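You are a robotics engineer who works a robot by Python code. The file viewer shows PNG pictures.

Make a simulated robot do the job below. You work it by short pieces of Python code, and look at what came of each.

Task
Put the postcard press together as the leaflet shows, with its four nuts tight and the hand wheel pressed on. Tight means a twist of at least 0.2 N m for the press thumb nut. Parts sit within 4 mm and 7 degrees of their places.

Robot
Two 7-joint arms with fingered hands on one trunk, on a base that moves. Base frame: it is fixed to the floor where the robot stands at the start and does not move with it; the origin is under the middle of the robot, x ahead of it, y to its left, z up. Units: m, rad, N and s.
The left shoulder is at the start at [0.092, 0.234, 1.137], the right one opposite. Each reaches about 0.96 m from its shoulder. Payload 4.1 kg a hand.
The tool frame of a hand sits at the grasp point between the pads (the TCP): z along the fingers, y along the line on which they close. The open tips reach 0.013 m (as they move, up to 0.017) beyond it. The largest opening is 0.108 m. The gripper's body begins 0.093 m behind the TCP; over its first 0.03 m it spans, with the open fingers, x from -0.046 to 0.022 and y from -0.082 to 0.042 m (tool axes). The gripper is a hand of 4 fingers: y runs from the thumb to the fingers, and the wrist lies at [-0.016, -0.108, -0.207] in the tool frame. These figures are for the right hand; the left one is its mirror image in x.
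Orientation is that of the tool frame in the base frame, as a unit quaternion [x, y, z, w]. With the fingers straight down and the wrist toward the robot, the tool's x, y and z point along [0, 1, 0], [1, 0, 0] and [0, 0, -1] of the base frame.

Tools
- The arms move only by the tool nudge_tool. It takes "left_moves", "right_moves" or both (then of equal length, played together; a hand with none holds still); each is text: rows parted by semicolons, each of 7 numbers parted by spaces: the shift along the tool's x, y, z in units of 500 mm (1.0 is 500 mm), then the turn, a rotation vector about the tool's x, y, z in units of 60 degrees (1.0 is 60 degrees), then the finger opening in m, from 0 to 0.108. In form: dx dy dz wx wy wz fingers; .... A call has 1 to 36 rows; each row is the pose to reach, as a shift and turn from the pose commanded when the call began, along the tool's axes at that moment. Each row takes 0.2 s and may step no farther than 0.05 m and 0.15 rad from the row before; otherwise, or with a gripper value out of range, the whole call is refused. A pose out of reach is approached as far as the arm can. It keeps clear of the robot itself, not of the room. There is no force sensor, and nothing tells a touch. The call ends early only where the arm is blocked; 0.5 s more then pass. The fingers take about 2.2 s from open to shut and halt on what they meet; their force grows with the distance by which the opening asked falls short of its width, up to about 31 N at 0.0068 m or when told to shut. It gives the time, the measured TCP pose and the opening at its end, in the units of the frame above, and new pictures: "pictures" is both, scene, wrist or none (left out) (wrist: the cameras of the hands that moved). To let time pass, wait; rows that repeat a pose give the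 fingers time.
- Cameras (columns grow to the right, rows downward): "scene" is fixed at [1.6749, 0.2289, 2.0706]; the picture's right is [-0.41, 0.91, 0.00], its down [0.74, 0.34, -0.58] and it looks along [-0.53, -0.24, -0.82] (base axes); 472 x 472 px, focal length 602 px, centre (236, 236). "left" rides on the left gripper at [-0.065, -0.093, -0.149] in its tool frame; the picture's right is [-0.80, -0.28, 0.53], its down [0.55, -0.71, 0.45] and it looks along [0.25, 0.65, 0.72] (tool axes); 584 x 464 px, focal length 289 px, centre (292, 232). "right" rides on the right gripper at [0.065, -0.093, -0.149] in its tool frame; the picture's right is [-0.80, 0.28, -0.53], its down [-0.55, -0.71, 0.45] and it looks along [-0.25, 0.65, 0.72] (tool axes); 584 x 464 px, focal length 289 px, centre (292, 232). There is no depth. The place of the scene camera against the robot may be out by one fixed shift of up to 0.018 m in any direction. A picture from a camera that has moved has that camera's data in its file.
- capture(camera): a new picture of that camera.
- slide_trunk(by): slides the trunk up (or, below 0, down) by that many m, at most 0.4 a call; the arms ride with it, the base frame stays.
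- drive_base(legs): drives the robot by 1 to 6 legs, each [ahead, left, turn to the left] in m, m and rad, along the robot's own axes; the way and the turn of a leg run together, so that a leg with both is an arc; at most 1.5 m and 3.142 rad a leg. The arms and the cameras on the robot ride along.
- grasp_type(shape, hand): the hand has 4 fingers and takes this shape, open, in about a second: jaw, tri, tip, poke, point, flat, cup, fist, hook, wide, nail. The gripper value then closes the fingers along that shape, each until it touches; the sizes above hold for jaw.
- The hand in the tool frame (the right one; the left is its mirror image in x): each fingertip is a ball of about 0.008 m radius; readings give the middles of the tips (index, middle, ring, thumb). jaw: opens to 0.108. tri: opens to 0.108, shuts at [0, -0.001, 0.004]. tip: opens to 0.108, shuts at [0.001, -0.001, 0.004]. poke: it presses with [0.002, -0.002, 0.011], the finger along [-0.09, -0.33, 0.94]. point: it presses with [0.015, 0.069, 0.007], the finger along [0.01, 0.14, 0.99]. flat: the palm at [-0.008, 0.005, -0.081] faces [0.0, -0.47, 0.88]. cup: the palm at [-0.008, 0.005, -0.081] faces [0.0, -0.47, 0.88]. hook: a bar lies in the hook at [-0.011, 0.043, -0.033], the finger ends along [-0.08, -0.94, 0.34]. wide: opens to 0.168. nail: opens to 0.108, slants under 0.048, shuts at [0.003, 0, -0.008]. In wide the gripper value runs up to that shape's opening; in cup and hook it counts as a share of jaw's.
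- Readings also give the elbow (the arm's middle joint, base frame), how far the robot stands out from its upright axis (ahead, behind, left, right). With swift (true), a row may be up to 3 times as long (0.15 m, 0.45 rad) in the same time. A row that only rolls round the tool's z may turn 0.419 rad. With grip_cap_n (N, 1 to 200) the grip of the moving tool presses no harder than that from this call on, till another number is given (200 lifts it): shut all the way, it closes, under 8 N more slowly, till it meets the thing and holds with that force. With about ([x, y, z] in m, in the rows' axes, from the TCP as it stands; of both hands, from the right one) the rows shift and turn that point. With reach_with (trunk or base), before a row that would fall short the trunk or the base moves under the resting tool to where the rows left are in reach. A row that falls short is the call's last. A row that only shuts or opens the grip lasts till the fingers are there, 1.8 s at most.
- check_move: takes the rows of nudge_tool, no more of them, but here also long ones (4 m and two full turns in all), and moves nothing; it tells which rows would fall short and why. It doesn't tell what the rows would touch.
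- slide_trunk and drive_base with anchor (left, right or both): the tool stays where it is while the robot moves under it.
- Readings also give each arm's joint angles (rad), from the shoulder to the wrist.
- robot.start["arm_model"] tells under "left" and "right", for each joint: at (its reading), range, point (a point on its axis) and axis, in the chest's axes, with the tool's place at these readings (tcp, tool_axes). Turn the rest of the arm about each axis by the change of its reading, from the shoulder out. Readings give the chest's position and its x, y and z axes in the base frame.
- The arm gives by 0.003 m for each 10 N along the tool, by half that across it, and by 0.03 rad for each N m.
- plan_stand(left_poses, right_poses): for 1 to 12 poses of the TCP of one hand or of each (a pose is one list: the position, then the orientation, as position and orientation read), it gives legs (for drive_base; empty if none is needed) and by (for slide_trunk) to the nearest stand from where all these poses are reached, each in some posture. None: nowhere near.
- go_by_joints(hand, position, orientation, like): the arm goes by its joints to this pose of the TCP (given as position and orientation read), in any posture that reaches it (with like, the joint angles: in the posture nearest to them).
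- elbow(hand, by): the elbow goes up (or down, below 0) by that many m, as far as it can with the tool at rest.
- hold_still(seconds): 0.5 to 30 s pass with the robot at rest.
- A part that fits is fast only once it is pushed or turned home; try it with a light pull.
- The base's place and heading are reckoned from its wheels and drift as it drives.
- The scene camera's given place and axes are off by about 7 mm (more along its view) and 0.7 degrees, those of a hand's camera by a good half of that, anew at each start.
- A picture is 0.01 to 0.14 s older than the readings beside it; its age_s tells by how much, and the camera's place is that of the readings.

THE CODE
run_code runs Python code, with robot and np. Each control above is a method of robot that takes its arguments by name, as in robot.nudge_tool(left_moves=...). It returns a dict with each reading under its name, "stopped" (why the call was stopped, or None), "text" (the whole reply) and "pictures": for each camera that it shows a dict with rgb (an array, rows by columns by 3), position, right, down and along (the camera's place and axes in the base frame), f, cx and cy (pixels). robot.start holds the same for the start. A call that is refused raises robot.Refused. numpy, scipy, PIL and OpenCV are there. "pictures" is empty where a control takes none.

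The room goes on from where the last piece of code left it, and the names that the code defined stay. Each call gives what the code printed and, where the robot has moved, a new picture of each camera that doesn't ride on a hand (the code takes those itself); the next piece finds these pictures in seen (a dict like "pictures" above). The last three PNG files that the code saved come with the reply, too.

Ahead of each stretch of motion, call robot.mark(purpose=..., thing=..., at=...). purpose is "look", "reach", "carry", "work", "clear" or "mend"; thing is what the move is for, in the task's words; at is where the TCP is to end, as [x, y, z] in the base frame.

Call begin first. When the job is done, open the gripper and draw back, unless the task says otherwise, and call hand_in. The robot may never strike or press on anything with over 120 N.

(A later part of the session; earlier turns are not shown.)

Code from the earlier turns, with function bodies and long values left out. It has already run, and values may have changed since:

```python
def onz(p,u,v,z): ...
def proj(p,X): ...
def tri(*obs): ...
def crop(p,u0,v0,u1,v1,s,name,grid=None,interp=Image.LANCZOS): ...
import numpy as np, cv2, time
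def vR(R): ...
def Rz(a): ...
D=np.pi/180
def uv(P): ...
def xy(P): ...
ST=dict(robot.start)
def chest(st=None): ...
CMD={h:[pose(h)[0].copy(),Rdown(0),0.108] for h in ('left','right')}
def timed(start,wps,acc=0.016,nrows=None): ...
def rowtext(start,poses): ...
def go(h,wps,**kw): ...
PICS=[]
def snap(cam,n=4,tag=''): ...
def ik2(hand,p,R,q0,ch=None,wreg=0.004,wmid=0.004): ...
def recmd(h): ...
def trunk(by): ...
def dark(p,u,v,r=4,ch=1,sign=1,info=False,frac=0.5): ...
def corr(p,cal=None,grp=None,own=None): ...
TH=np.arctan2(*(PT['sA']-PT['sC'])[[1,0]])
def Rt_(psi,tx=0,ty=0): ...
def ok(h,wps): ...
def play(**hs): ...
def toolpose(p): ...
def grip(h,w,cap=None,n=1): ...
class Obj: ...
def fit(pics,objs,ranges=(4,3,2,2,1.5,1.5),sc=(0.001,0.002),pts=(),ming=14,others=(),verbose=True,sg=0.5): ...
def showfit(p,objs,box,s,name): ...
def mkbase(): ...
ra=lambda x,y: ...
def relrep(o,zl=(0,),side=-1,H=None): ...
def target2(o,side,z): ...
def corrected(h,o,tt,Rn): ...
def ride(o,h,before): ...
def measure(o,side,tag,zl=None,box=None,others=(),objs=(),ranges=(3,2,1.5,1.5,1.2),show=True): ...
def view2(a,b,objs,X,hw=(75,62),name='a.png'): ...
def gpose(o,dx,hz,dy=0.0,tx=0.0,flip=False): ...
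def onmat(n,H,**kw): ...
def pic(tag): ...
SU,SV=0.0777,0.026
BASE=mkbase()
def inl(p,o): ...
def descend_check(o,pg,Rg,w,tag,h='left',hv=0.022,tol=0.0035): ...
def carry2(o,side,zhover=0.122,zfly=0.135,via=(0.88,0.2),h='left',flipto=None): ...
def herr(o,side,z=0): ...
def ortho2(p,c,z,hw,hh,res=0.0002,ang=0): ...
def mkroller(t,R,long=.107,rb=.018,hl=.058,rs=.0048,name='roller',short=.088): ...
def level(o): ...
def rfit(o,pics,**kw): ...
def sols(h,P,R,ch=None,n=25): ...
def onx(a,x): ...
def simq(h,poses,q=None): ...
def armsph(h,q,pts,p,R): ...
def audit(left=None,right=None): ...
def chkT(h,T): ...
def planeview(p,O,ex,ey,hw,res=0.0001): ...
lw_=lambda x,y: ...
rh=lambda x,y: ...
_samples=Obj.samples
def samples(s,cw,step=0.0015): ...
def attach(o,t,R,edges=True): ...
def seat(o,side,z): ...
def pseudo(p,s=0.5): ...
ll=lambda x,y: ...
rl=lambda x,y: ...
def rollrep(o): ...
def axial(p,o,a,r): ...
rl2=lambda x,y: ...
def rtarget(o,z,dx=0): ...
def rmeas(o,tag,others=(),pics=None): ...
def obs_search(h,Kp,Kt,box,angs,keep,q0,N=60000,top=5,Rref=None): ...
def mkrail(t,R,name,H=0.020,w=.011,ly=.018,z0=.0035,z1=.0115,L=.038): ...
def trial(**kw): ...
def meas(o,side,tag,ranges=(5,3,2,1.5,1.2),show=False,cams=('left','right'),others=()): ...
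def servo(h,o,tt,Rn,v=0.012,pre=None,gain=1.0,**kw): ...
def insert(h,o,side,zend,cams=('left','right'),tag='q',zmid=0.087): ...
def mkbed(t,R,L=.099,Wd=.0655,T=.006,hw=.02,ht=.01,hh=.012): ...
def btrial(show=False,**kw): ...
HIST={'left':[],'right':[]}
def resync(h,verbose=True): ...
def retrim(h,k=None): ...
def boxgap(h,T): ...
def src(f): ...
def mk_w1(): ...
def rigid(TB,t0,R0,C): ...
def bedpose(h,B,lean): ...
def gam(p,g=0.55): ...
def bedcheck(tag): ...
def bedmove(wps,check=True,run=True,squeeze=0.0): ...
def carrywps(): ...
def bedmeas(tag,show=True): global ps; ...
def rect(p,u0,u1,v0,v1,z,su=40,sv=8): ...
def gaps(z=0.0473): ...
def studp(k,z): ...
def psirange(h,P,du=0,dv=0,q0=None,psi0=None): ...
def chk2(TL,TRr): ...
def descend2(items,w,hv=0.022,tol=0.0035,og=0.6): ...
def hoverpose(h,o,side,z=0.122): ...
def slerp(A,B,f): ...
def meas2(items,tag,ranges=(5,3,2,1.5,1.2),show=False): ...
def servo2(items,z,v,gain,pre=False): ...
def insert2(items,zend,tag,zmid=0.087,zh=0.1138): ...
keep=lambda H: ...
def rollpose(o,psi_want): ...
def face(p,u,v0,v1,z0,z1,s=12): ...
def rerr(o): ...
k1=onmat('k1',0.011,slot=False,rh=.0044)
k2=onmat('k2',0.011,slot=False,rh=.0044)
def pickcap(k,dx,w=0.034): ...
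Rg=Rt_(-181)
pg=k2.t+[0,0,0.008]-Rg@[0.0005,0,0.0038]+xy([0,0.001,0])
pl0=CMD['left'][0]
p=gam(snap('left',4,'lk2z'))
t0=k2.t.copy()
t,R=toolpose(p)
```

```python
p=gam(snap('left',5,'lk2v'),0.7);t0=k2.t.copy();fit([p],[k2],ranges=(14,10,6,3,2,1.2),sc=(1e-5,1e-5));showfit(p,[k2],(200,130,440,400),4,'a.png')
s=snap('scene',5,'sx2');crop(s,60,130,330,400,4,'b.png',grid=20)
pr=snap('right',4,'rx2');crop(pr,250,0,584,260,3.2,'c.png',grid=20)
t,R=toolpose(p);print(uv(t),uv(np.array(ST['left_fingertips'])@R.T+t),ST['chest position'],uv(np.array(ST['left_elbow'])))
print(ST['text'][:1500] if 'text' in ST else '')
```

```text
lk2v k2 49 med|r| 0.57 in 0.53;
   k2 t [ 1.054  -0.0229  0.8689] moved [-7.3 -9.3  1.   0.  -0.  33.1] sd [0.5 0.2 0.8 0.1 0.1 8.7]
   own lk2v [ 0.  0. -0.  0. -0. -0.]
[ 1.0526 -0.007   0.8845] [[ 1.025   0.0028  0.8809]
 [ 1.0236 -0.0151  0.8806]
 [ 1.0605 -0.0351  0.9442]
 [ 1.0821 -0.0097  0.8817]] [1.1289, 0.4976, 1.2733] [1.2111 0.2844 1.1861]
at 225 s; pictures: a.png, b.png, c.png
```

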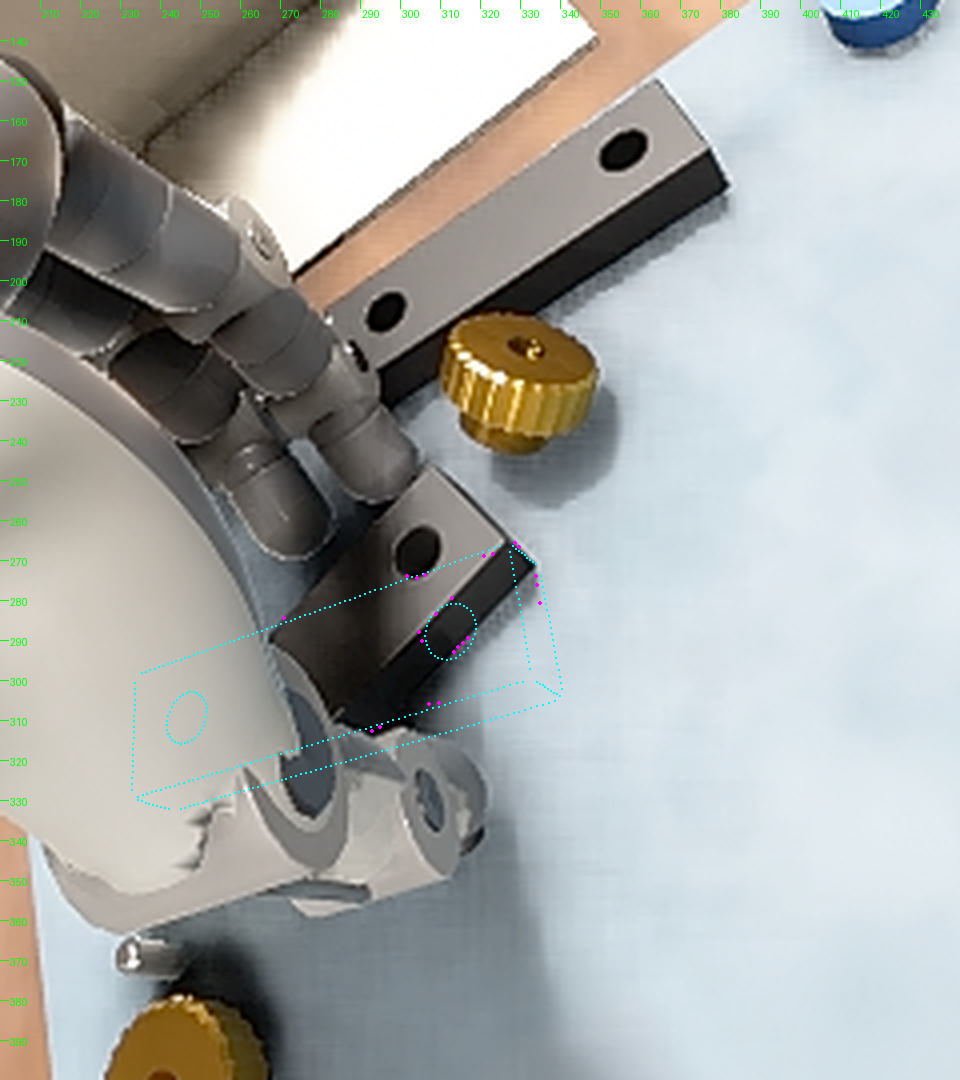

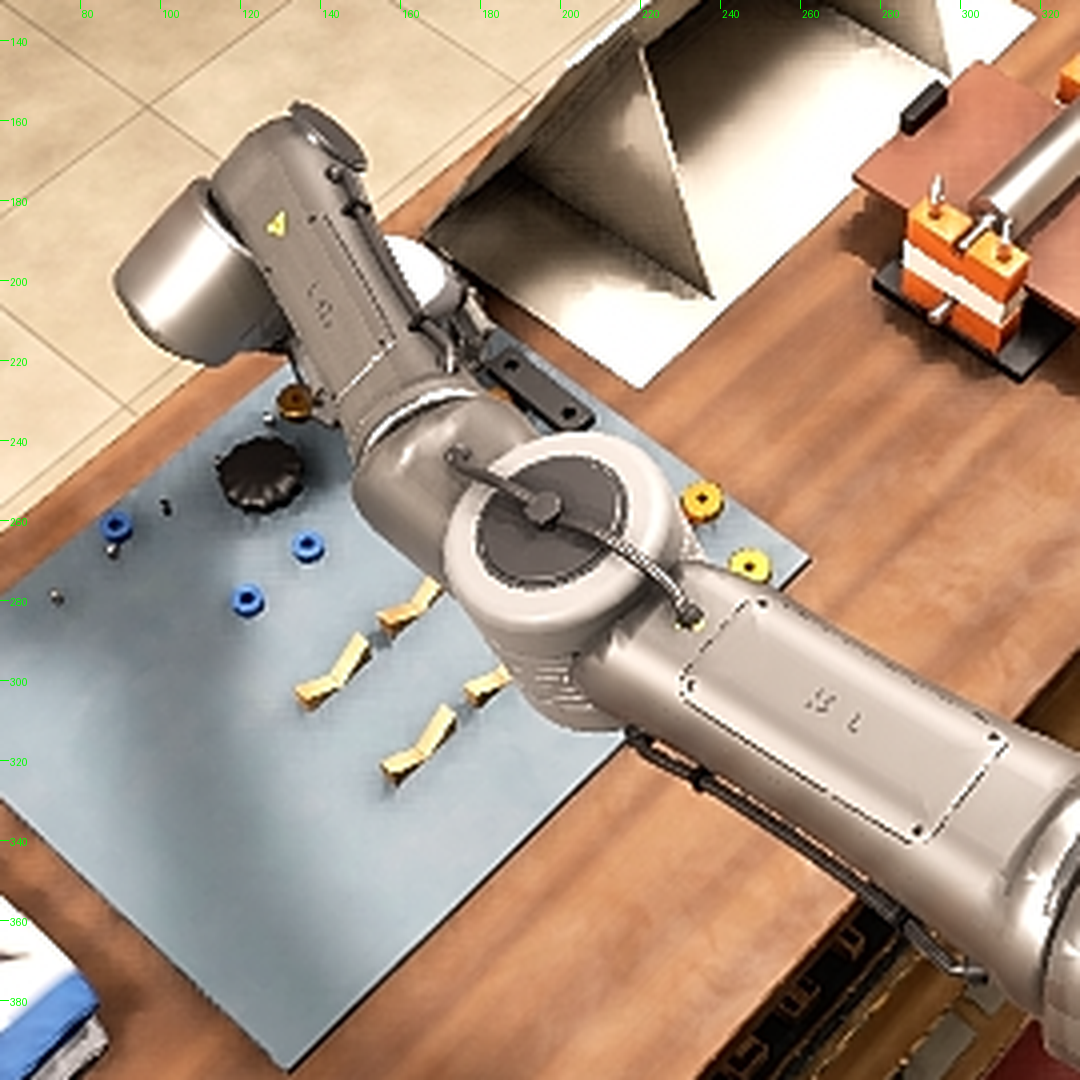

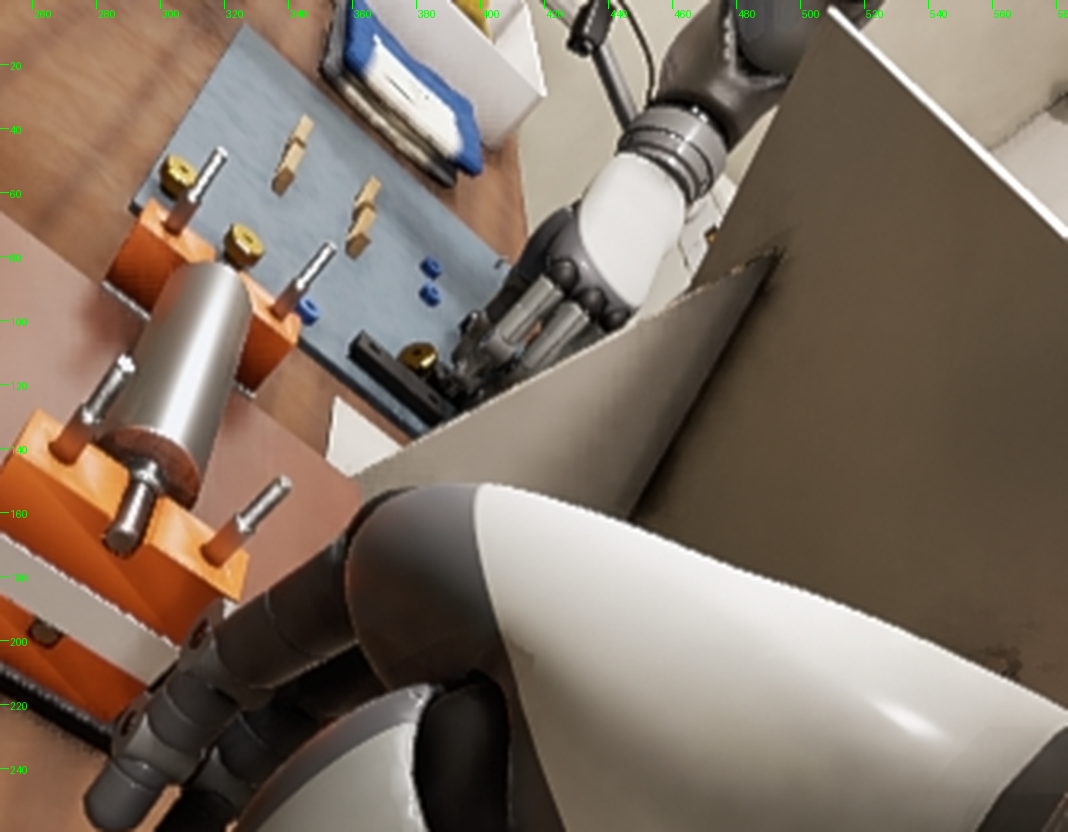

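```python
c=corr(p)
h=uv(onz(c,304.3,267.5,0.879));e1=uv(onz(c,308,245.5,0.879));e2=uv(onz(c,326.5,265.3,0.879));print(h,e1,e2)
ax=np.array([-(e2-e1)[1],(e2-e1)[0],0]);ax/=np.linalg.norm(ax);ax*=-np.sign(ax[1])
k2.t=xy([*(h+ax*SV)[:2],0.868]);k2.R=Rz(TH+np.arctan2(ax[1],ax[0]));k2.sig=np.array([.003,.003,.001,1e-4,1e-4,.06]);fit([p],[k2],sc=(1e-5,1e-5));print((np.arctan2(k2.R[1,0],k2.R[0,0])-TH)/D)
showfit(p,[k2],(230,190,410,370),5,'a.png');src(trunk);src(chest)
q0=np.array(ST['left_joint angles'])
for dz in(0,-0.05,-0.1,-0.15):
    out=[]
    for nm,(pg,Rg) in dict(k2=gpose(k2,0.0,0.008),k2m=gpose(k2,-0.012,0.008),k1=gpose(k1,-0.02,0.008),b4=(xy([1.231,-0.084,0.88]),Rt_(-110)),n4=(xy([1.098,-0.064,0.885]),Rt_(-100))).items():
        q,e,pts=ik2('left',pg-[0,0,dz],Rg,[1.4,.5,-1.4,.9,2.1,-1.1,-1.2] if nm[0]=='k' else [1.2,.6,-1.4,1.2,1.2,-.7,.6],wreg=0.003);out.append((nm,round(float(q[3]),2),round(e,4)))
    print(dz,out)
for q in PICS:
    if q['cam']=='left' and toolpose(q)[0][2]<0.9 and 'st' in q: print(q['tag'],uv(toolpose(q)[0]),q['st']['left_joint angles'])
```

```text
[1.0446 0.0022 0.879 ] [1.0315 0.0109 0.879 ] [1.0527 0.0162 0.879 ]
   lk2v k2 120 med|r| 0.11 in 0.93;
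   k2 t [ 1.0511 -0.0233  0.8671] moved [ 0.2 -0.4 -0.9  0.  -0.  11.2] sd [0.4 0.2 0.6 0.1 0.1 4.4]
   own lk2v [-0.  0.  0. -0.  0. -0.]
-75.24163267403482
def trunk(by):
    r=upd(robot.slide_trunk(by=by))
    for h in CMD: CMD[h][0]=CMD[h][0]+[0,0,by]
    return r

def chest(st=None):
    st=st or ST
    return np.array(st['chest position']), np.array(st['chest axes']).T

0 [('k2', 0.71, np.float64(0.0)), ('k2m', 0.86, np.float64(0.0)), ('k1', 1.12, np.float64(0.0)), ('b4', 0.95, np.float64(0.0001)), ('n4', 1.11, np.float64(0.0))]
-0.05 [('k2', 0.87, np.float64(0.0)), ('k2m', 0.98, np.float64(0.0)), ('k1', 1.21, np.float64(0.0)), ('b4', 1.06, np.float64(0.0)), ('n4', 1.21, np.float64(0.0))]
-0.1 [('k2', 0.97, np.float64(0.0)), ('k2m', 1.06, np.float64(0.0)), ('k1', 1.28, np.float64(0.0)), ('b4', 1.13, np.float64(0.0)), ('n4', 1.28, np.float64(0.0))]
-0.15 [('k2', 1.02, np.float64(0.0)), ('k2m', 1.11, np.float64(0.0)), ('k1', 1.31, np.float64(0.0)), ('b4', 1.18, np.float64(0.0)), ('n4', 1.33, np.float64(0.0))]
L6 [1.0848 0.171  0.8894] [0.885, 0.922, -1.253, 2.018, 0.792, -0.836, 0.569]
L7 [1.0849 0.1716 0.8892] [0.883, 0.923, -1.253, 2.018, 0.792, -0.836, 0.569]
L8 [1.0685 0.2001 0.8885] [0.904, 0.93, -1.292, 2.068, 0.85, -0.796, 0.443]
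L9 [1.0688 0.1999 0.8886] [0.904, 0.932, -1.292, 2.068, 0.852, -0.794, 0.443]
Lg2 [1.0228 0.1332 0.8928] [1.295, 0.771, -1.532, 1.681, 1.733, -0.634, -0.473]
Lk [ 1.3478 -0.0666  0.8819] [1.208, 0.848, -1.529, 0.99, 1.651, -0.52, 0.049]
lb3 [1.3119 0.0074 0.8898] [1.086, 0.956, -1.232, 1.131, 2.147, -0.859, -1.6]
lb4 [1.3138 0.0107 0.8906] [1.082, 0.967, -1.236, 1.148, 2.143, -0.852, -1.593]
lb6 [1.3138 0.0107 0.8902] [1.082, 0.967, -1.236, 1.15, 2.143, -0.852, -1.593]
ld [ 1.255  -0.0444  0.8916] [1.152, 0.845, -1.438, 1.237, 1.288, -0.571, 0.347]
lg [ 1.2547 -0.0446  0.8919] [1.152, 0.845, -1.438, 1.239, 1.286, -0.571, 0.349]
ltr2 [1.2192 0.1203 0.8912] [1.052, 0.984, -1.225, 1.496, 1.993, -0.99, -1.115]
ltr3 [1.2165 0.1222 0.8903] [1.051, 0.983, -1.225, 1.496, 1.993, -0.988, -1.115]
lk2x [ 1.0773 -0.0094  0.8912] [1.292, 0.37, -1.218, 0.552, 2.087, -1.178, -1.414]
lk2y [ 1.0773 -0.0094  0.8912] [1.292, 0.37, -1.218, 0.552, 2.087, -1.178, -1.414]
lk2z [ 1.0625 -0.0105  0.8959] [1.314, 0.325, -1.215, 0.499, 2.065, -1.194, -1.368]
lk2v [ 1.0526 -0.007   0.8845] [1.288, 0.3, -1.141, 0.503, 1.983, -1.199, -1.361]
at 225 s; pictures: a.png
```

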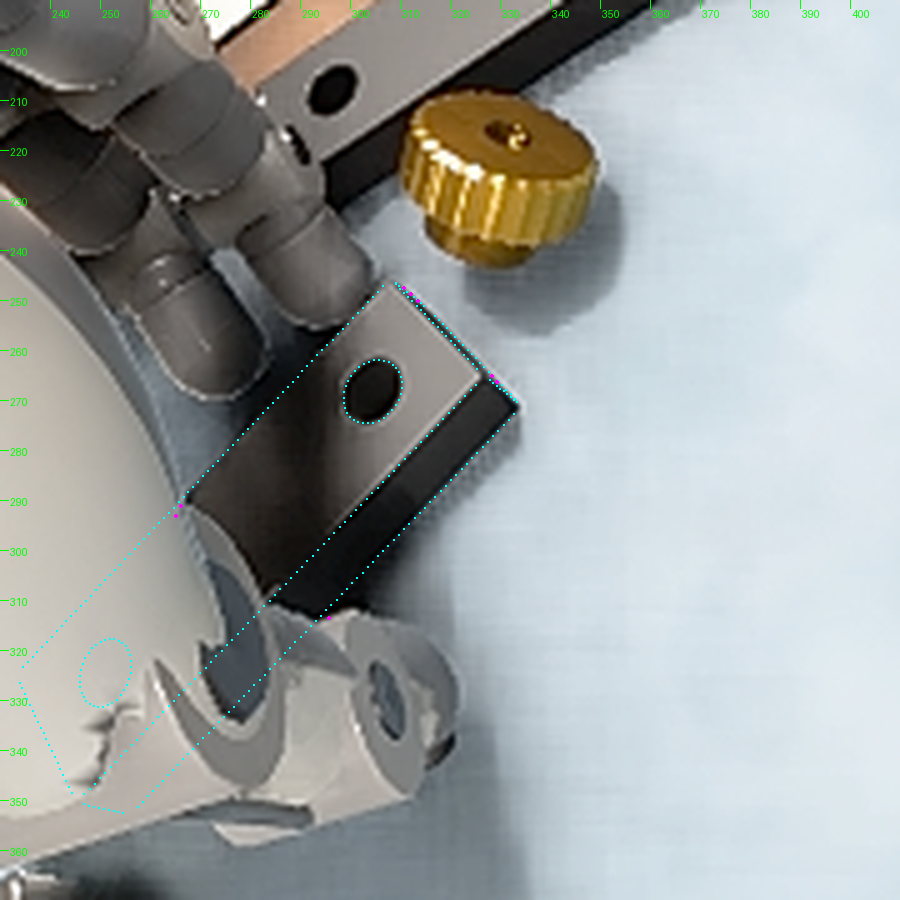

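```python
k2.t[2]=0.868;pg,Rg=gpose(k2,-0.018,0.0084);print(uv(pg))
lw=[dict(p=np.array([pg[0],pg[1],0.8865]),R=Rg,w=0.038,v=0.002,om=0.035)]
T=timed(CMD['left'],lw);print(len(T),[round(float(x[0][3]),2) for x in simq('left',T)])
play(left=T);resync('left')
p=gam(snap('left',4,'lk2u'));t0=k2.t.copy();k2.sig=np.array([.003,.003,.001,1e-4,1e-4,.05]);fit([p],[k2],sc=(1e-5,1e-5));t,R=toolpose(p);print(((k2.t-t)@R*1000).round(1))
showfit(p,[k2],(230,190,410,370),5,'a.png')
```

```text
[ 1.0464 -0.0054  0.8802]
9 [0.5, 0.6, 0.67, 0.73, 0.78, 0.83, 0.87, 0.91, 0.94]
left t=227.7 p [ 1.0134 -0.2649  0.888 ] uv [ 1.0474 -0.0085  0.888 ] err mm [ 0.2 -3.2  1.5] rot mrad [  8.5   2.9 -11.4] w 0.0384 q [1.241, 0.475, -1.265, 0.913, 1.911, -0.911, -0.883]
left cam-derived minus cmd mm [ 0.1 -1.   0.9] mrad [ 10.5   7.3 -11.2]
   lk2u k2 128 med|r| 0.13 in 0.93;
   k2 t [ 1.0507 -0.0229  0.8678] moved [-0.5  0.4 -0.2 -0.  -0.   2.3] sd [0.3 0.2 0.5 0.1 0.1 3.8]
   own lk2u [ 0. -0.  0.  0.  0.  0.]
[17.2 -0.1 19.4]
at 228 s; pictures: scene, a.png
```

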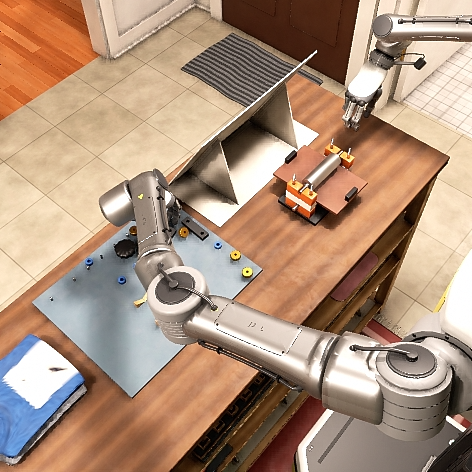

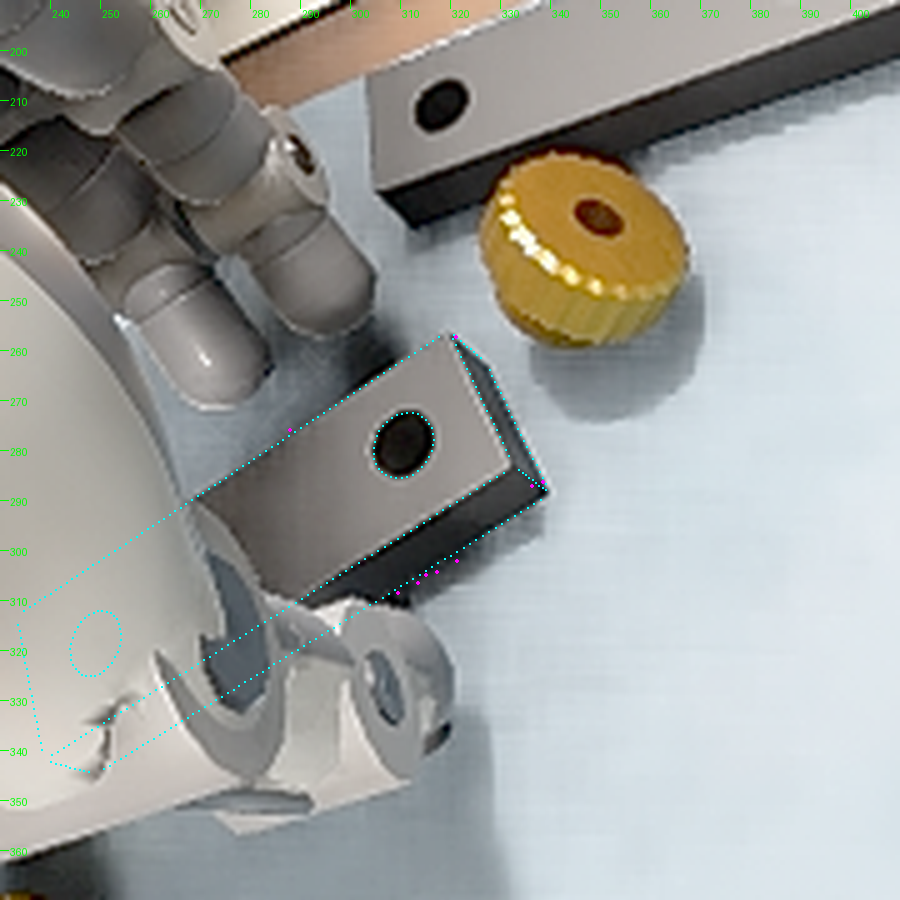

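```python
R=CMD['left'][1];go('left',[dict(p=CMD['left'][0]+[0,0,-0.0070]+R[:,0]*0.002,w=0.034,v=0.003)]);resync('left')
p=gam(snap('left',4,'lk2t'));fit([p],[k2],sc=(1e-5,1e-5),verbose=False);t,R=toolpose(p);it=(k2.t-t)@R;print(inl(p,k2),(it*1000).round(1))
if 0.009<it[2]<0.0138 and abs(it[1])<0.004:
    grip('left',0.0,12)
    p=gam(snap('left',4,'lkg'));k2.sig=np.array([.003,.003,.001,.02,.02,.05]);fit([p],[k2],sc=(1e-5,1e-5),verbose=False);t,R=toolpose(p)
    print(inl(p,k2),((k2.t-t)@R*1000).round(1),(vR(R.T@k2.R@np.diag([1,-1,-1]))/D).round(1))
showfit(p,[k2],(230,190,410,370),5,'a.png')
```

```text
left t=228.8 p [ 1.0122 -0.2658  0.8821] uv [ 1.0465 -0.0096  0.8821] err mm [-1.  -2.1  2.6] rot mrad [ 11.3   2.9 -11.4] w 0.0336 q [1.236, 0.459, -1.257, 0.881, 1.913, -0.916, -0.906]
left cam-derived minus cmd mm [-0.4 -1.2  1.6] mrad [ 10.3   7.6 -12.7]
(122, np.float64(0.9672131147540983)) [15.9  0.1 13.7]
left t=230.5 p [ 1.0124 -0.2659  0.882 ] uv [ 1.0467 -0.0097  0.882 ] err mm [-0.8 -2.2  2.5] rot mrad [  8.5   2.9 -11.4] w 0.0187 q [1.236, 0.459, -1.258, 0.881, 1.911, -0.916, -0.906]
tips [[-0.0106, 0.0166, 0.0043], [0.0103, 0.0155, 0.0038], [0.0273, -0.0069, -0.0663], [0.0006, -0.0174, 0.0028]]
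(87, np.float64(0.9770114942528736)) [15.6 -0.4 13.1] [ 0.5  0.6 -1.7]
at 230 s; pictures: scene, a.png
```

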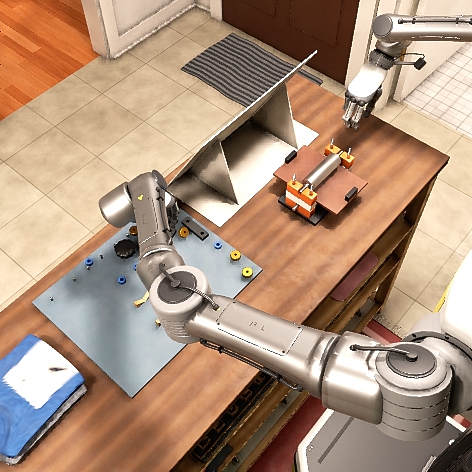

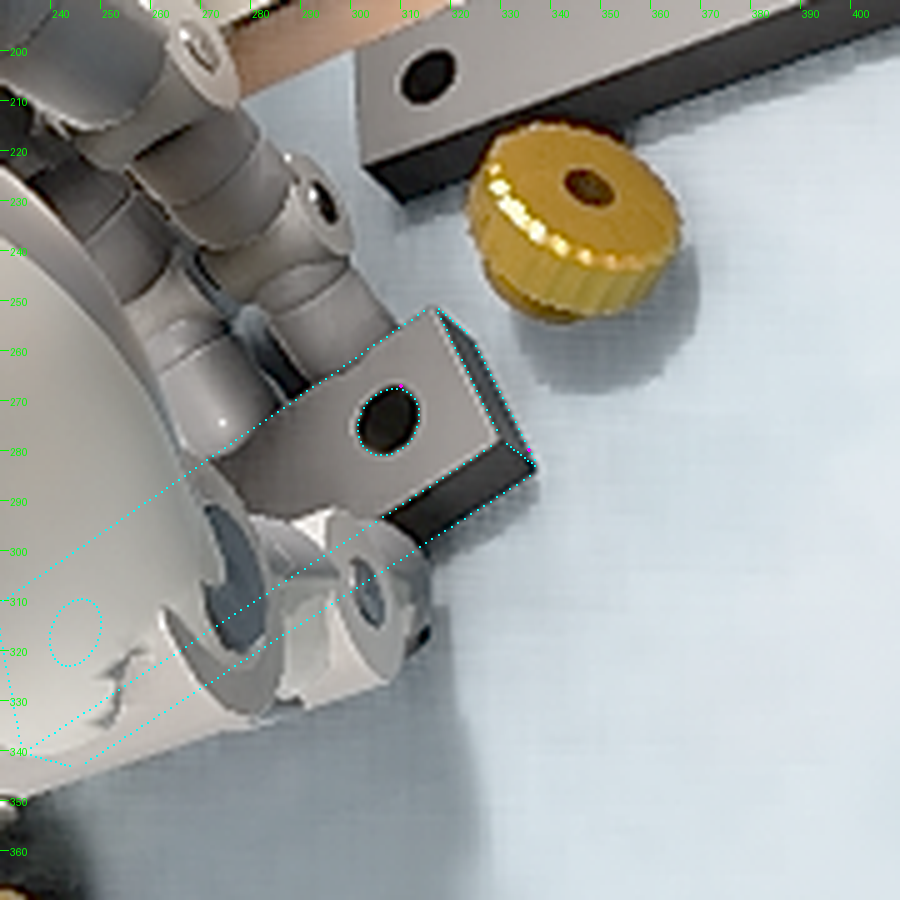

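```python
def minq4(h,T): return min(x[0][3] for x in simq(h,T))
def capcarry(k,side,via=(0.97,0.17)):
    pL,RL=hoverpose('left',k,side,0.124);pl0,Rl0=CMD['left'][:2]
    lw=[dict(p=pl0+[0,0,0.06],v=0.02,r=0.03),dict(p=xy([via[0],via[1],pL[2]+0.008]),R=slerp(Rl0,RL,0.5),r=0.06,v=0.04),dict(p=pL+xy([0.04,0,0.012]),R=RL,r=0.02,v=0.04),dict(p=pL+[0,0,0.006],r=0.005),dict(p=pL,v=0.012)]
    TL=timed(CMD['left'],lw);audit(TL,None);print('min q4',minq4('left',TL),'box',boxgap('left',TL));return TL,pL
TL,pL=capcarry(k2,-1,via=(1.0,0.15))
robot.mark(purpose='carry',thing='first black cap',at=(pL-[0,0,0.04]).tolist())
if minq4('left',TL)>0.8 and chk2(TL,[tuple(CMD['right'])]):
    b=recmd('left');play(left=TL);ride(k2,'left',b);resync('left');print(ST['left_fingertips'])
    IT={'left':(k2,-1)};ps=meas2(IT,'k2');showfit(ps[0],[BASE,k2],(230,190,430,390),4.5,'a.png');showfit(ps[1],[BASE,k2],(230,50,390,210),6,'b.png')
```

```text
left ik err 0.0001 margin 0.33 end q [ 1.55 -0.07 -1.33  1.12  1.58 -0.84 -0.16] leaflet gap 0.034
right ik err 0.0000 margin 0.51 end q [ 0.71  1.28 -0.72  1.39  2.06 -1.35 -1.36] leaflet gap 0.099
arm gap 0.028
min q4 0.9144790314389946 box 0.03470298011975932
19 rows every row is in reach

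left t=235.5 p [0.6603 0.0572 1.014 ] uv [0.6261 0.2173 1.014 ] err mm [ 3.4 -0.2  4.1] rot mrad [15.1 -1.2 -8.7] w 0.0174 q [1.6, -0.037, -1.379, 1.161, 1.665, -0.803, -0.157]
left cam-derived minus cmd mm [4.5 0.8 4.9] mrad [14.   3.7 -6.4]
[[-0.0106, 0.0166, 0.0043], [0.0103, 0.0155, 0.0038], [0.0268, -0.0053, -0.0707], [0.0006, -0.0174, 0.0028]]
k2 base [(268, 0.8), (360, 0.82)] [0.6996 0.1997 0.8738]
   left [(81, 0.73), (73, 0.6)] holes [[4.2, 2.3, 127.6], [5.7, 2.3, 129.1]] tilt [-2.4  1.6]
at 236 s; pictures: scene, a.png, b.png
```

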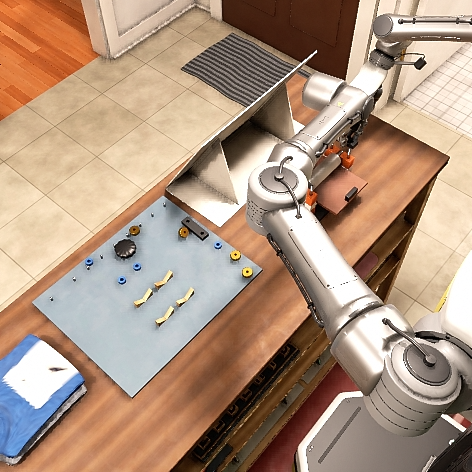

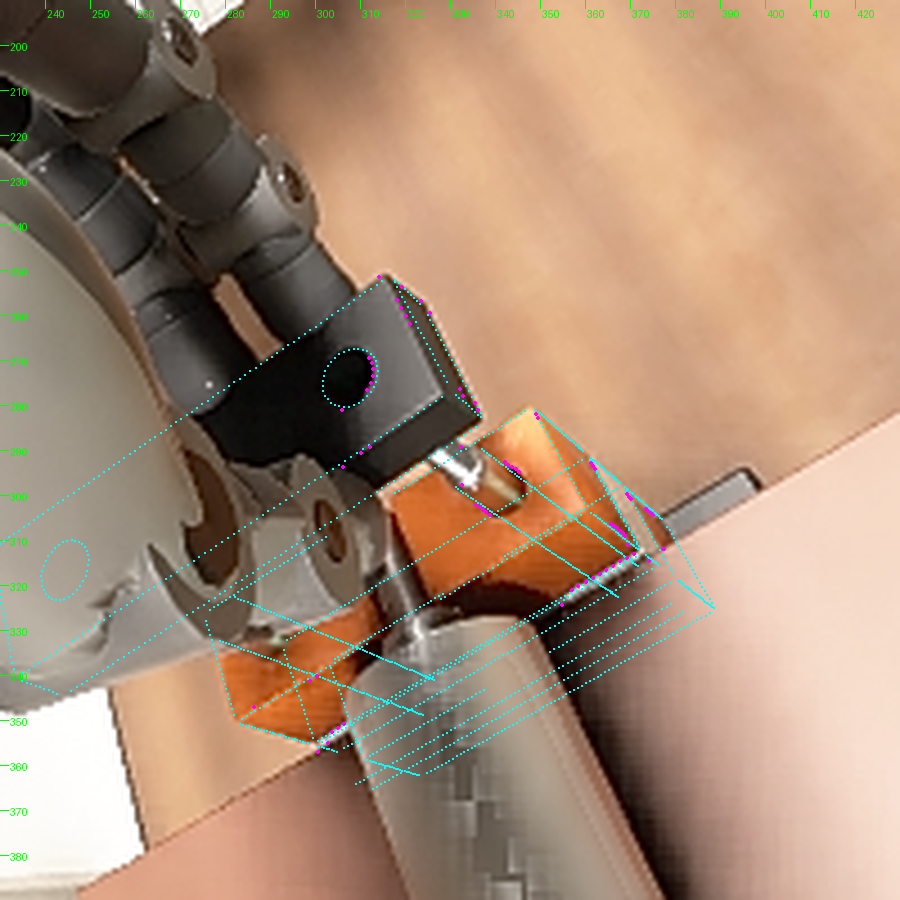

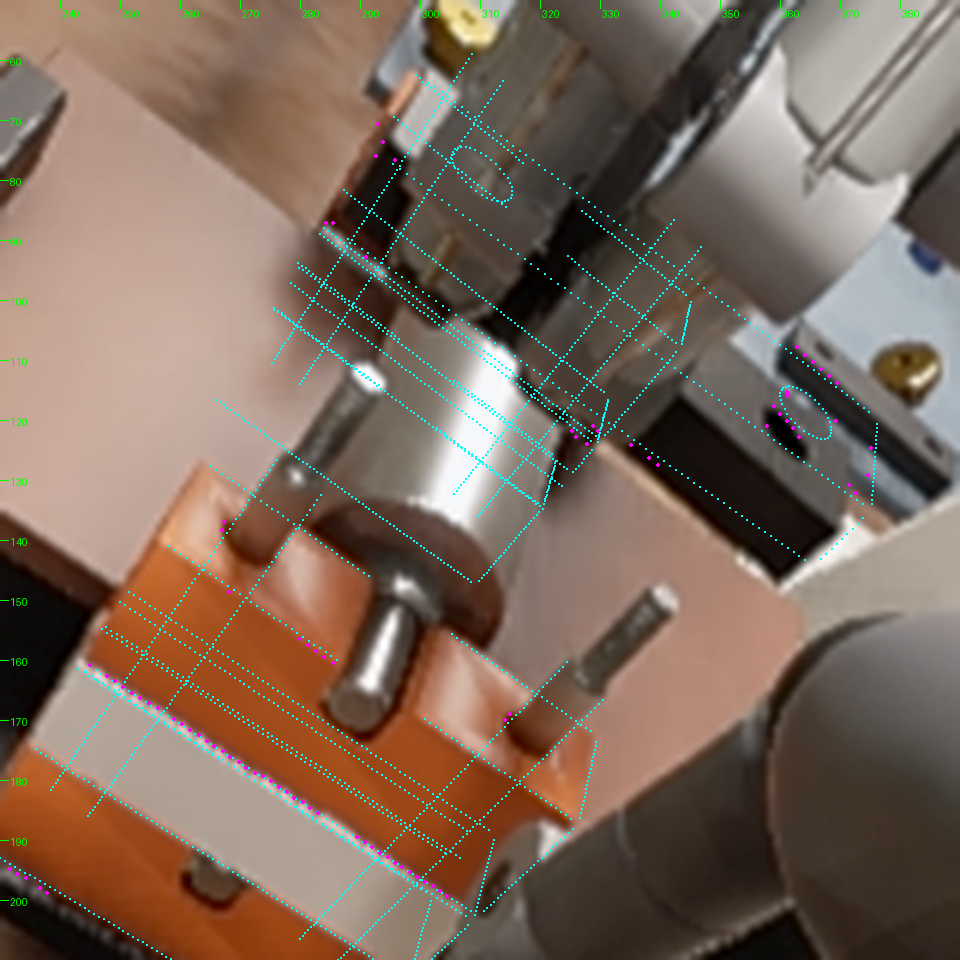

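```python
print(uv(k2.R[:,0]))
hl=dark(ps[0],307,273.5,r=9);hr=(361,122);print(hl)
k2.sig=np.array([.003]*3+[.03,.03,.03])
fit(ps,[BASE,k2],ranges=(0,),pts=[(ps[0],k2,np.array([-SV,0,.011]),np.array([307,273.7]),.3),(ps[1],k2,np.array([SV,0,.011]),np.array(hr),.3)],sc=(.0005,.001),verbose=False)
IT={'left':(k2,-1)};ps=meas2(IT,'k2',ranges=(2.5,2,1.5,1.2));showfit(ps[0],[BASE,k2],(250,220,390,360),6,'a.png');showfit(ps[1],[k2],(280,50,390,160),9,'b.png')
```

```text
[ 0.0273 -0.9992  0.0295]
None
k2 base [(267, 0.81), (373, 0.83)] [0.6996 0.1997 0.8737]
   left [(82, 0.89), (111, 0.74)] holes [[4.5, 2.7, 128.2], [4.8, 2.8, 125.5]] tilt [-1.4 -3. ]
at 236 s; pictures: a.png, b.png
```

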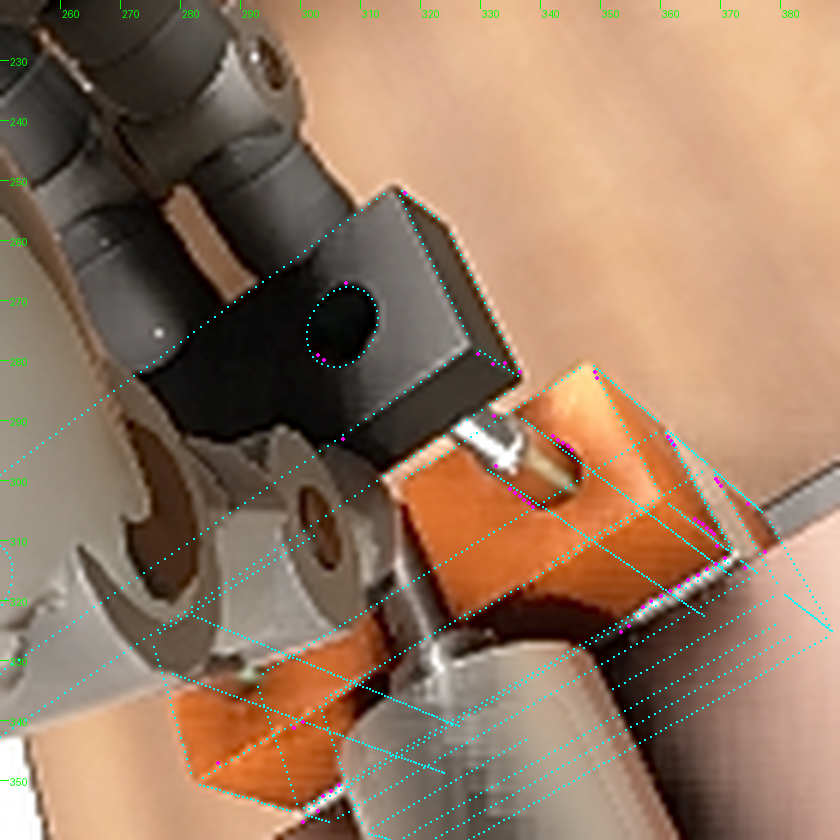

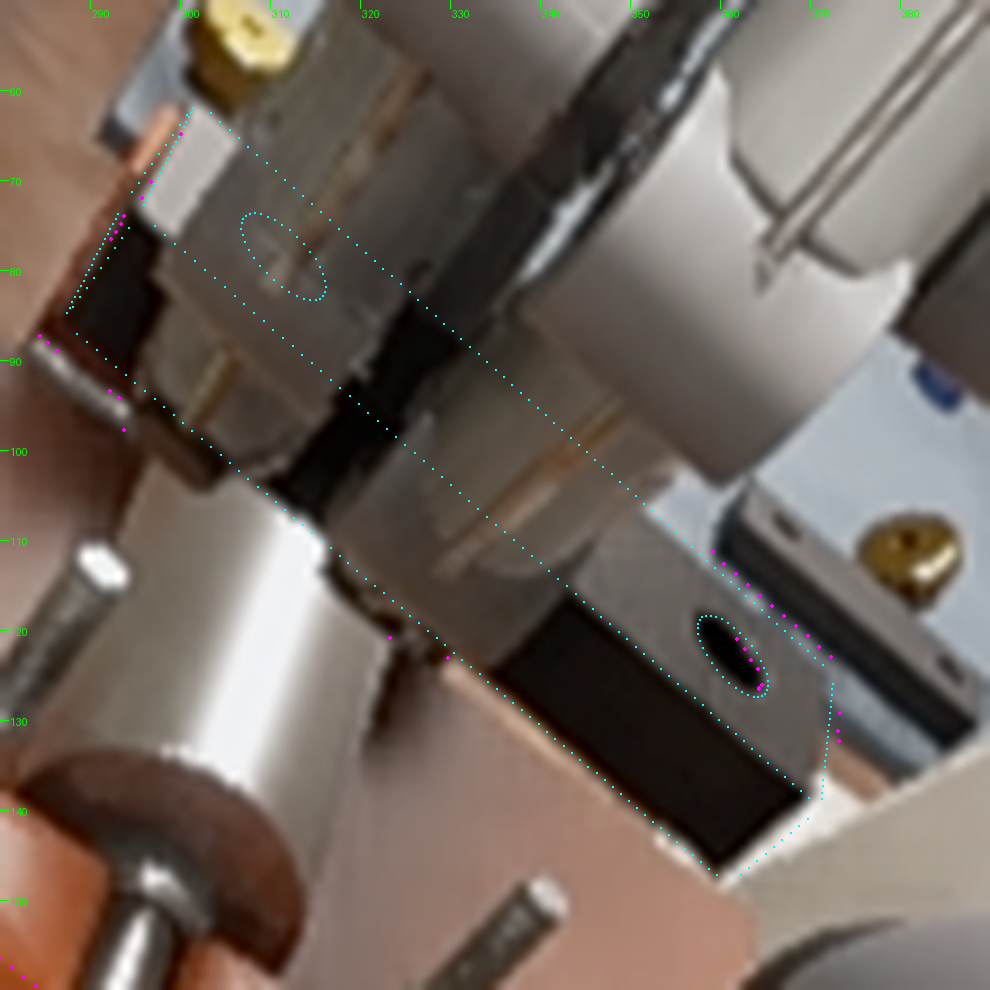

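```python
c=corr(ps[1])
for k in 'CD': print(k,[proj(c,studp(k,z)).round(1).tolist() for z in(0.110,0.112,0.093)])
HIST['left']=HIST['left'][-3:]
def meas2r(items,tag,ranges=(3,2,1.5,1.2),show=False): return _meas2(items,tag,ranges=(3.5,2.5,1.5,1.2),show=show)
_meas2=meas2
def insert2(items,zend,tag,zmid=0.087,zh=0.1145,M=None):
    M=M or meas2
    for h in items: retrim(h)
    def off():
        out={}
        for h,(o,s) in items.items():
            e,tl,z=herr(o,s)
            if not(e<0.0011 and tl<1.5 and z<zh+0.005): out[h]=(o,s)
        return out
    for i in range(4):
        if not off(): break
        servo2(off(),zh,0.008,None);M(items,tag)
        if not all(o.good for o,s in items.values()): print('poor fit');return False
    if off(): print('not centred');return False
    servo2(items,zmid,0.005,0.5,pre=True);M(items,tag,show=True)
    for o,s in items.values():
        e,tl,z=herr(o,s)
        if not(o.good and z<zmid+0.0035 and tl<2.5): print('not past the shoulders');return False
    if zend<zmid: servo2(items,zend,0.012,0.5);M(items,tag,show=True)
    return True
print(insert2(IT,0.083,'k2',zmid=0.083,M=meas2r))
p=PICS[-1];showfit(gam(p,.7),[k2],(260,80,390,210),7,'c.png')
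```

```text
C [[291.8, 112.5], [293.1, 110.6], [281.2, 127.5]]
D [[341.4, 149.4], [342.9, 147.8], [329.1, 161.7]]
left t=236.6 p [0.6554 0.0565 1.0024] uv [0.6216 0.2154 1.0024] err mm [-0.4 -0.1  0.4] rot mrad [ 4.  -0.6  1.1] w 0.018 q [1.587, -0.035, -1.422, 1.194, 1.587, -0.731, -0.115]
k2 base [(261, 0.8), (353, 0.84)] [0.6985 0.2    0.8735]
   left [(79, 0.95), (83, 0.87)] holes [[-0.9, 0.6, 115.2], [-0.5, 0.6, 114.8]] tilt [ 1.3 -0.4]
left t=237.3 p [0.6529 0.0556 1.0013] uv [0.6194 0.2139 1.0013] err mm [-3.1 -0.5 -0.1] rot mrad [ 0.9  5.8 -1.2] w 0.0176 q [1.593, -0.045, -1.419, 1.176, 1.597, -0.75, -0.136]
k2 base [(259, 0.79), (354, 0.83)] [0.6987 0.1995 0.8734]
   left [(82, 0.91), (72, 0.88)] holes [[-0.4, -0.8, 114.9], [-0.7, -0.8, 115.0]] tilt [0.5 0.1]
left t=238.0 p [0.6554 0.0549 1.0022] uv [0.622  0.2138 1.0022] err mm [-1.  -1.7  1.2] rot mrad [ 1.5 -1.9  5.6] w 0.0181 q [1.635, -0.045, -1.461, 1.173, 1.646, -0.731, -0.124]
k2 base [(259, 0.83), (356, 0.83)] [0.6988 0.1994 0.8733]
   left [(80, 0.85), (74, 0.91)] holes [[0.7, -0.4, 114.8], [0.9, -0.4, 115.4]] tilt [-0.1  0.7]
left t=239.9 p [0.655  0.0555 0.9696] uv [0.6214 0.2143 0.9696] err mm [-1.  -1.3  0.5] rot mrad [-0.5  0.   1.3] w 0.0186 q [1.578, -0.079, -1.466, 1.117, 1.642, -0.719, -0.178]
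k2 base [(178, 0.8), (282, 0.79)] [0.6984 0.2004 0.8734]
   left [(86, 0.86), (85, 0.91)] holes [[0.1, -0.6, 83.8], [0.7, -0.6, 83.9]] tilt [-0.6  0. ]
True
at 240 s; pictures: scene, a.png, b.png, c.png
```

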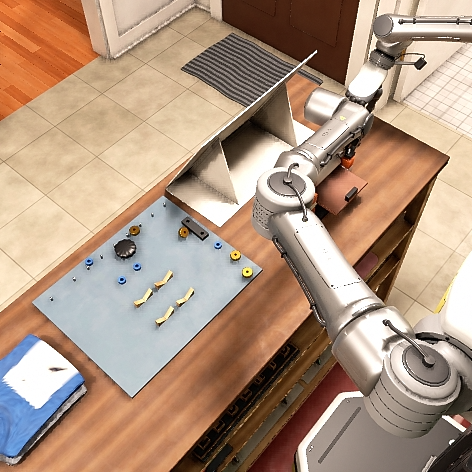

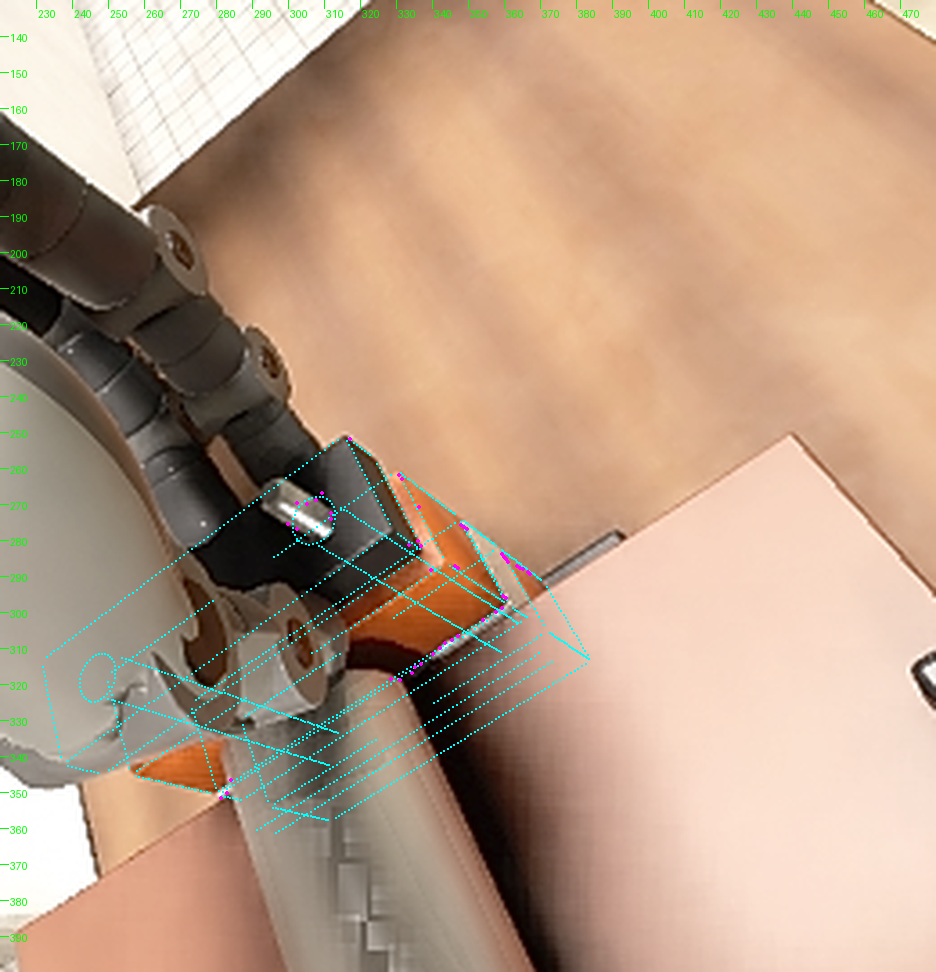

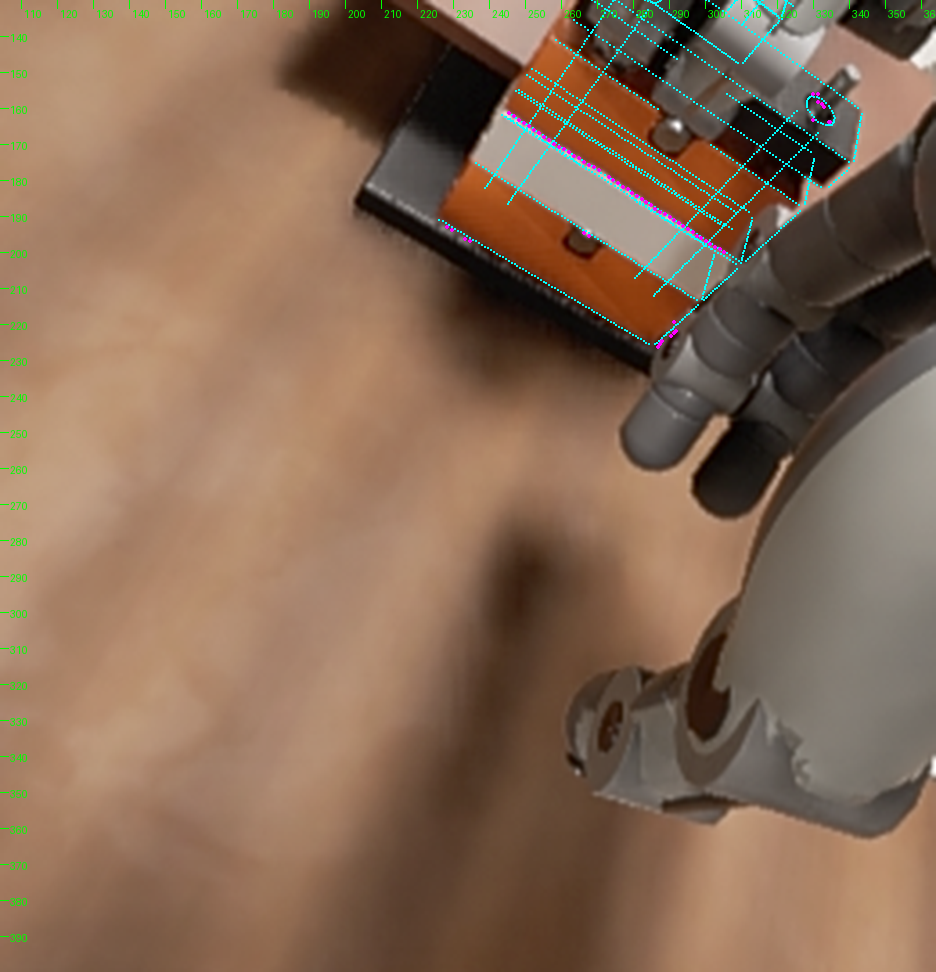

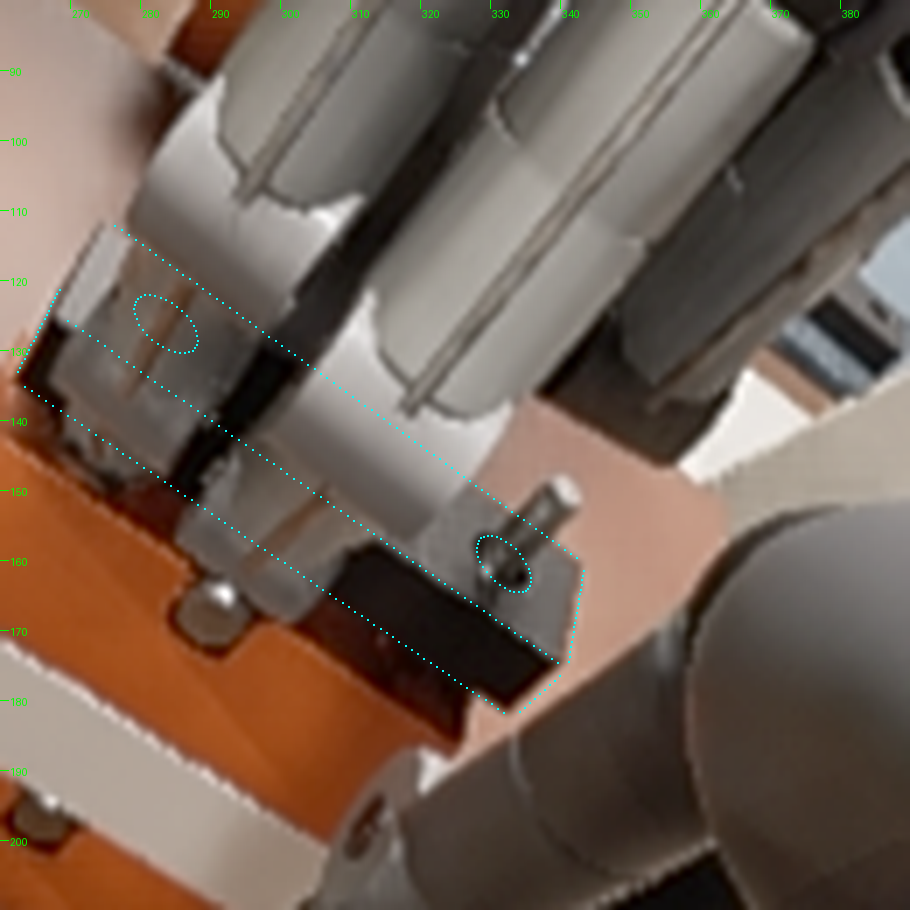

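```python
robot.mark(purpose='clear',thing='first black cap',at=(CMD['left'][0]+[0,0,0.04]).tolist())
grip('left',0.034)
k2.t=target2(k2,-1,0.0765)[0];ps=meas2r(IT,'k2rel')
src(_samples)
def mknut(t,R,name='nut',r=.0135,H=.0155,hh=.006,rh=.007):
    o=Obj(name,t,R,(.003,.003,.002,.1,.1,1e-4),cyls=[((0,0,hh),(0,0,H),r),((0,0,0),(0,0,hh),rh)],circs=[((0,0,H),(0,0,1),.0031,'top')],occl=[((-r*.7,-r*.7,hh),(r*.7,r*.7,H))])
    o.H=H;o.r=r;o.hh=hh;o.rh=rh;return o
NP=[pic(t) for t in('lk2y','lk2v','lk2u')]
X,e=tri(*[(corr(q),*px) for q,px in zip(NP,[(323.2,196.3),(331.5,216.5),(349.7,233.3)])]);print(uv(X),e)
showfit(ps[1],[k2],(250,90,380,220),7,'b.png')
```

```text
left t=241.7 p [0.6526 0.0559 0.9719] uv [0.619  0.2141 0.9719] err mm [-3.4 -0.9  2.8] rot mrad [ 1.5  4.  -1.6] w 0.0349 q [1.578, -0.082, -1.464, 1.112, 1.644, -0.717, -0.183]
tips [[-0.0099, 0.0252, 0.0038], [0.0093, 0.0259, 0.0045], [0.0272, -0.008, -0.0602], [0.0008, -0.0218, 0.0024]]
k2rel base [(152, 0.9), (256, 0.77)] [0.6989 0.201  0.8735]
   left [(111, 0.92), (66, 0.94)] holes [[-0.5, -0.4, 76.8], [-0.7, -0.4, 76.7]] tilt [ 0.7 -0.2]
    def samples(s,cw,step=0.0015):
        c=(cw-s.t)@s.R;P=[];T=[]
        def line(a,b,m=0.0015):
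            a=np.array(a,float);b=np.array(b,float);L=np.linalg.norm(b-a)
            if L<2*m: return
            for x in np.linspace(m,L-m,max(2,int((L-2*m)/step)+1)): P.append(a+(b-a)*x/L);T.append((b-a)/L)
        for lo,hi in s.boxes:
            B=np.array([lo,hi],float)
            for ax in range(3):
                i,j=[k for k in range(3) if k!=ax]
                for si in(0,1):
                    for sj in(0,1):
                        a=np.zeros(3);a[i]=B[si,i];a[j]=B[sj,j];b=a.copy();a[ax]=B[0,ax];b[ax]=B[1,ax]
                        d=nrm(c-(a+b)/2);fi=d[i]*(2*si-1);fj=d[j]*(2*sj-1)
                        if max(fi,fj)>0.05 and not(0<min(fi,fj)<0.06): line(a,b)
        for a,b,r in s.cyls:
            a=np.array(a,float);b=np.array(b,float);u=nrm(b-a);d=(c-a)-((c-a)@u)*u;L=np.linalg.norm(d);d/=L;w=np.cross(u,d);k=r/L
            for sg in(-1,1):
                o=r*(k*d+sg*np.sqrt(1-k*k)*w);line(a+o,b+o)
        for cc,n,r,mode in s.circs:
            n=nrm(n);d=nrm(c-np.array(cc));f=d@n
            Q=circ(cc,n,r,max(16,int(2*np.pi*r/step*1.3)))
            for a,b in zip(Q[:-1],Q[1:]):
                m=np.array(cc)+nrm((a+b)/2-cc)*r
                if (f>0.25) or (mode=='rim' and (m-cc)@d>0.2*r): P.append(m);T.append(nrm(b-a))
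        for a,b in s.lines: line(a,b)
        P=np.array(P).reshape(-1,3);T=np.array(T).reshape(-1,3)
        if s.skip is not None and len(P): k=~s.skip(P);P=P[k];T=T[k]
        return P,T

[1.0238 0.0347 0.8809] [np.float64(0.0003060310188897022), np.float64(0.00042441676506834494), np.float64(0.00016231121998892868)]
at 242 s; pictures: scene, b.png
```

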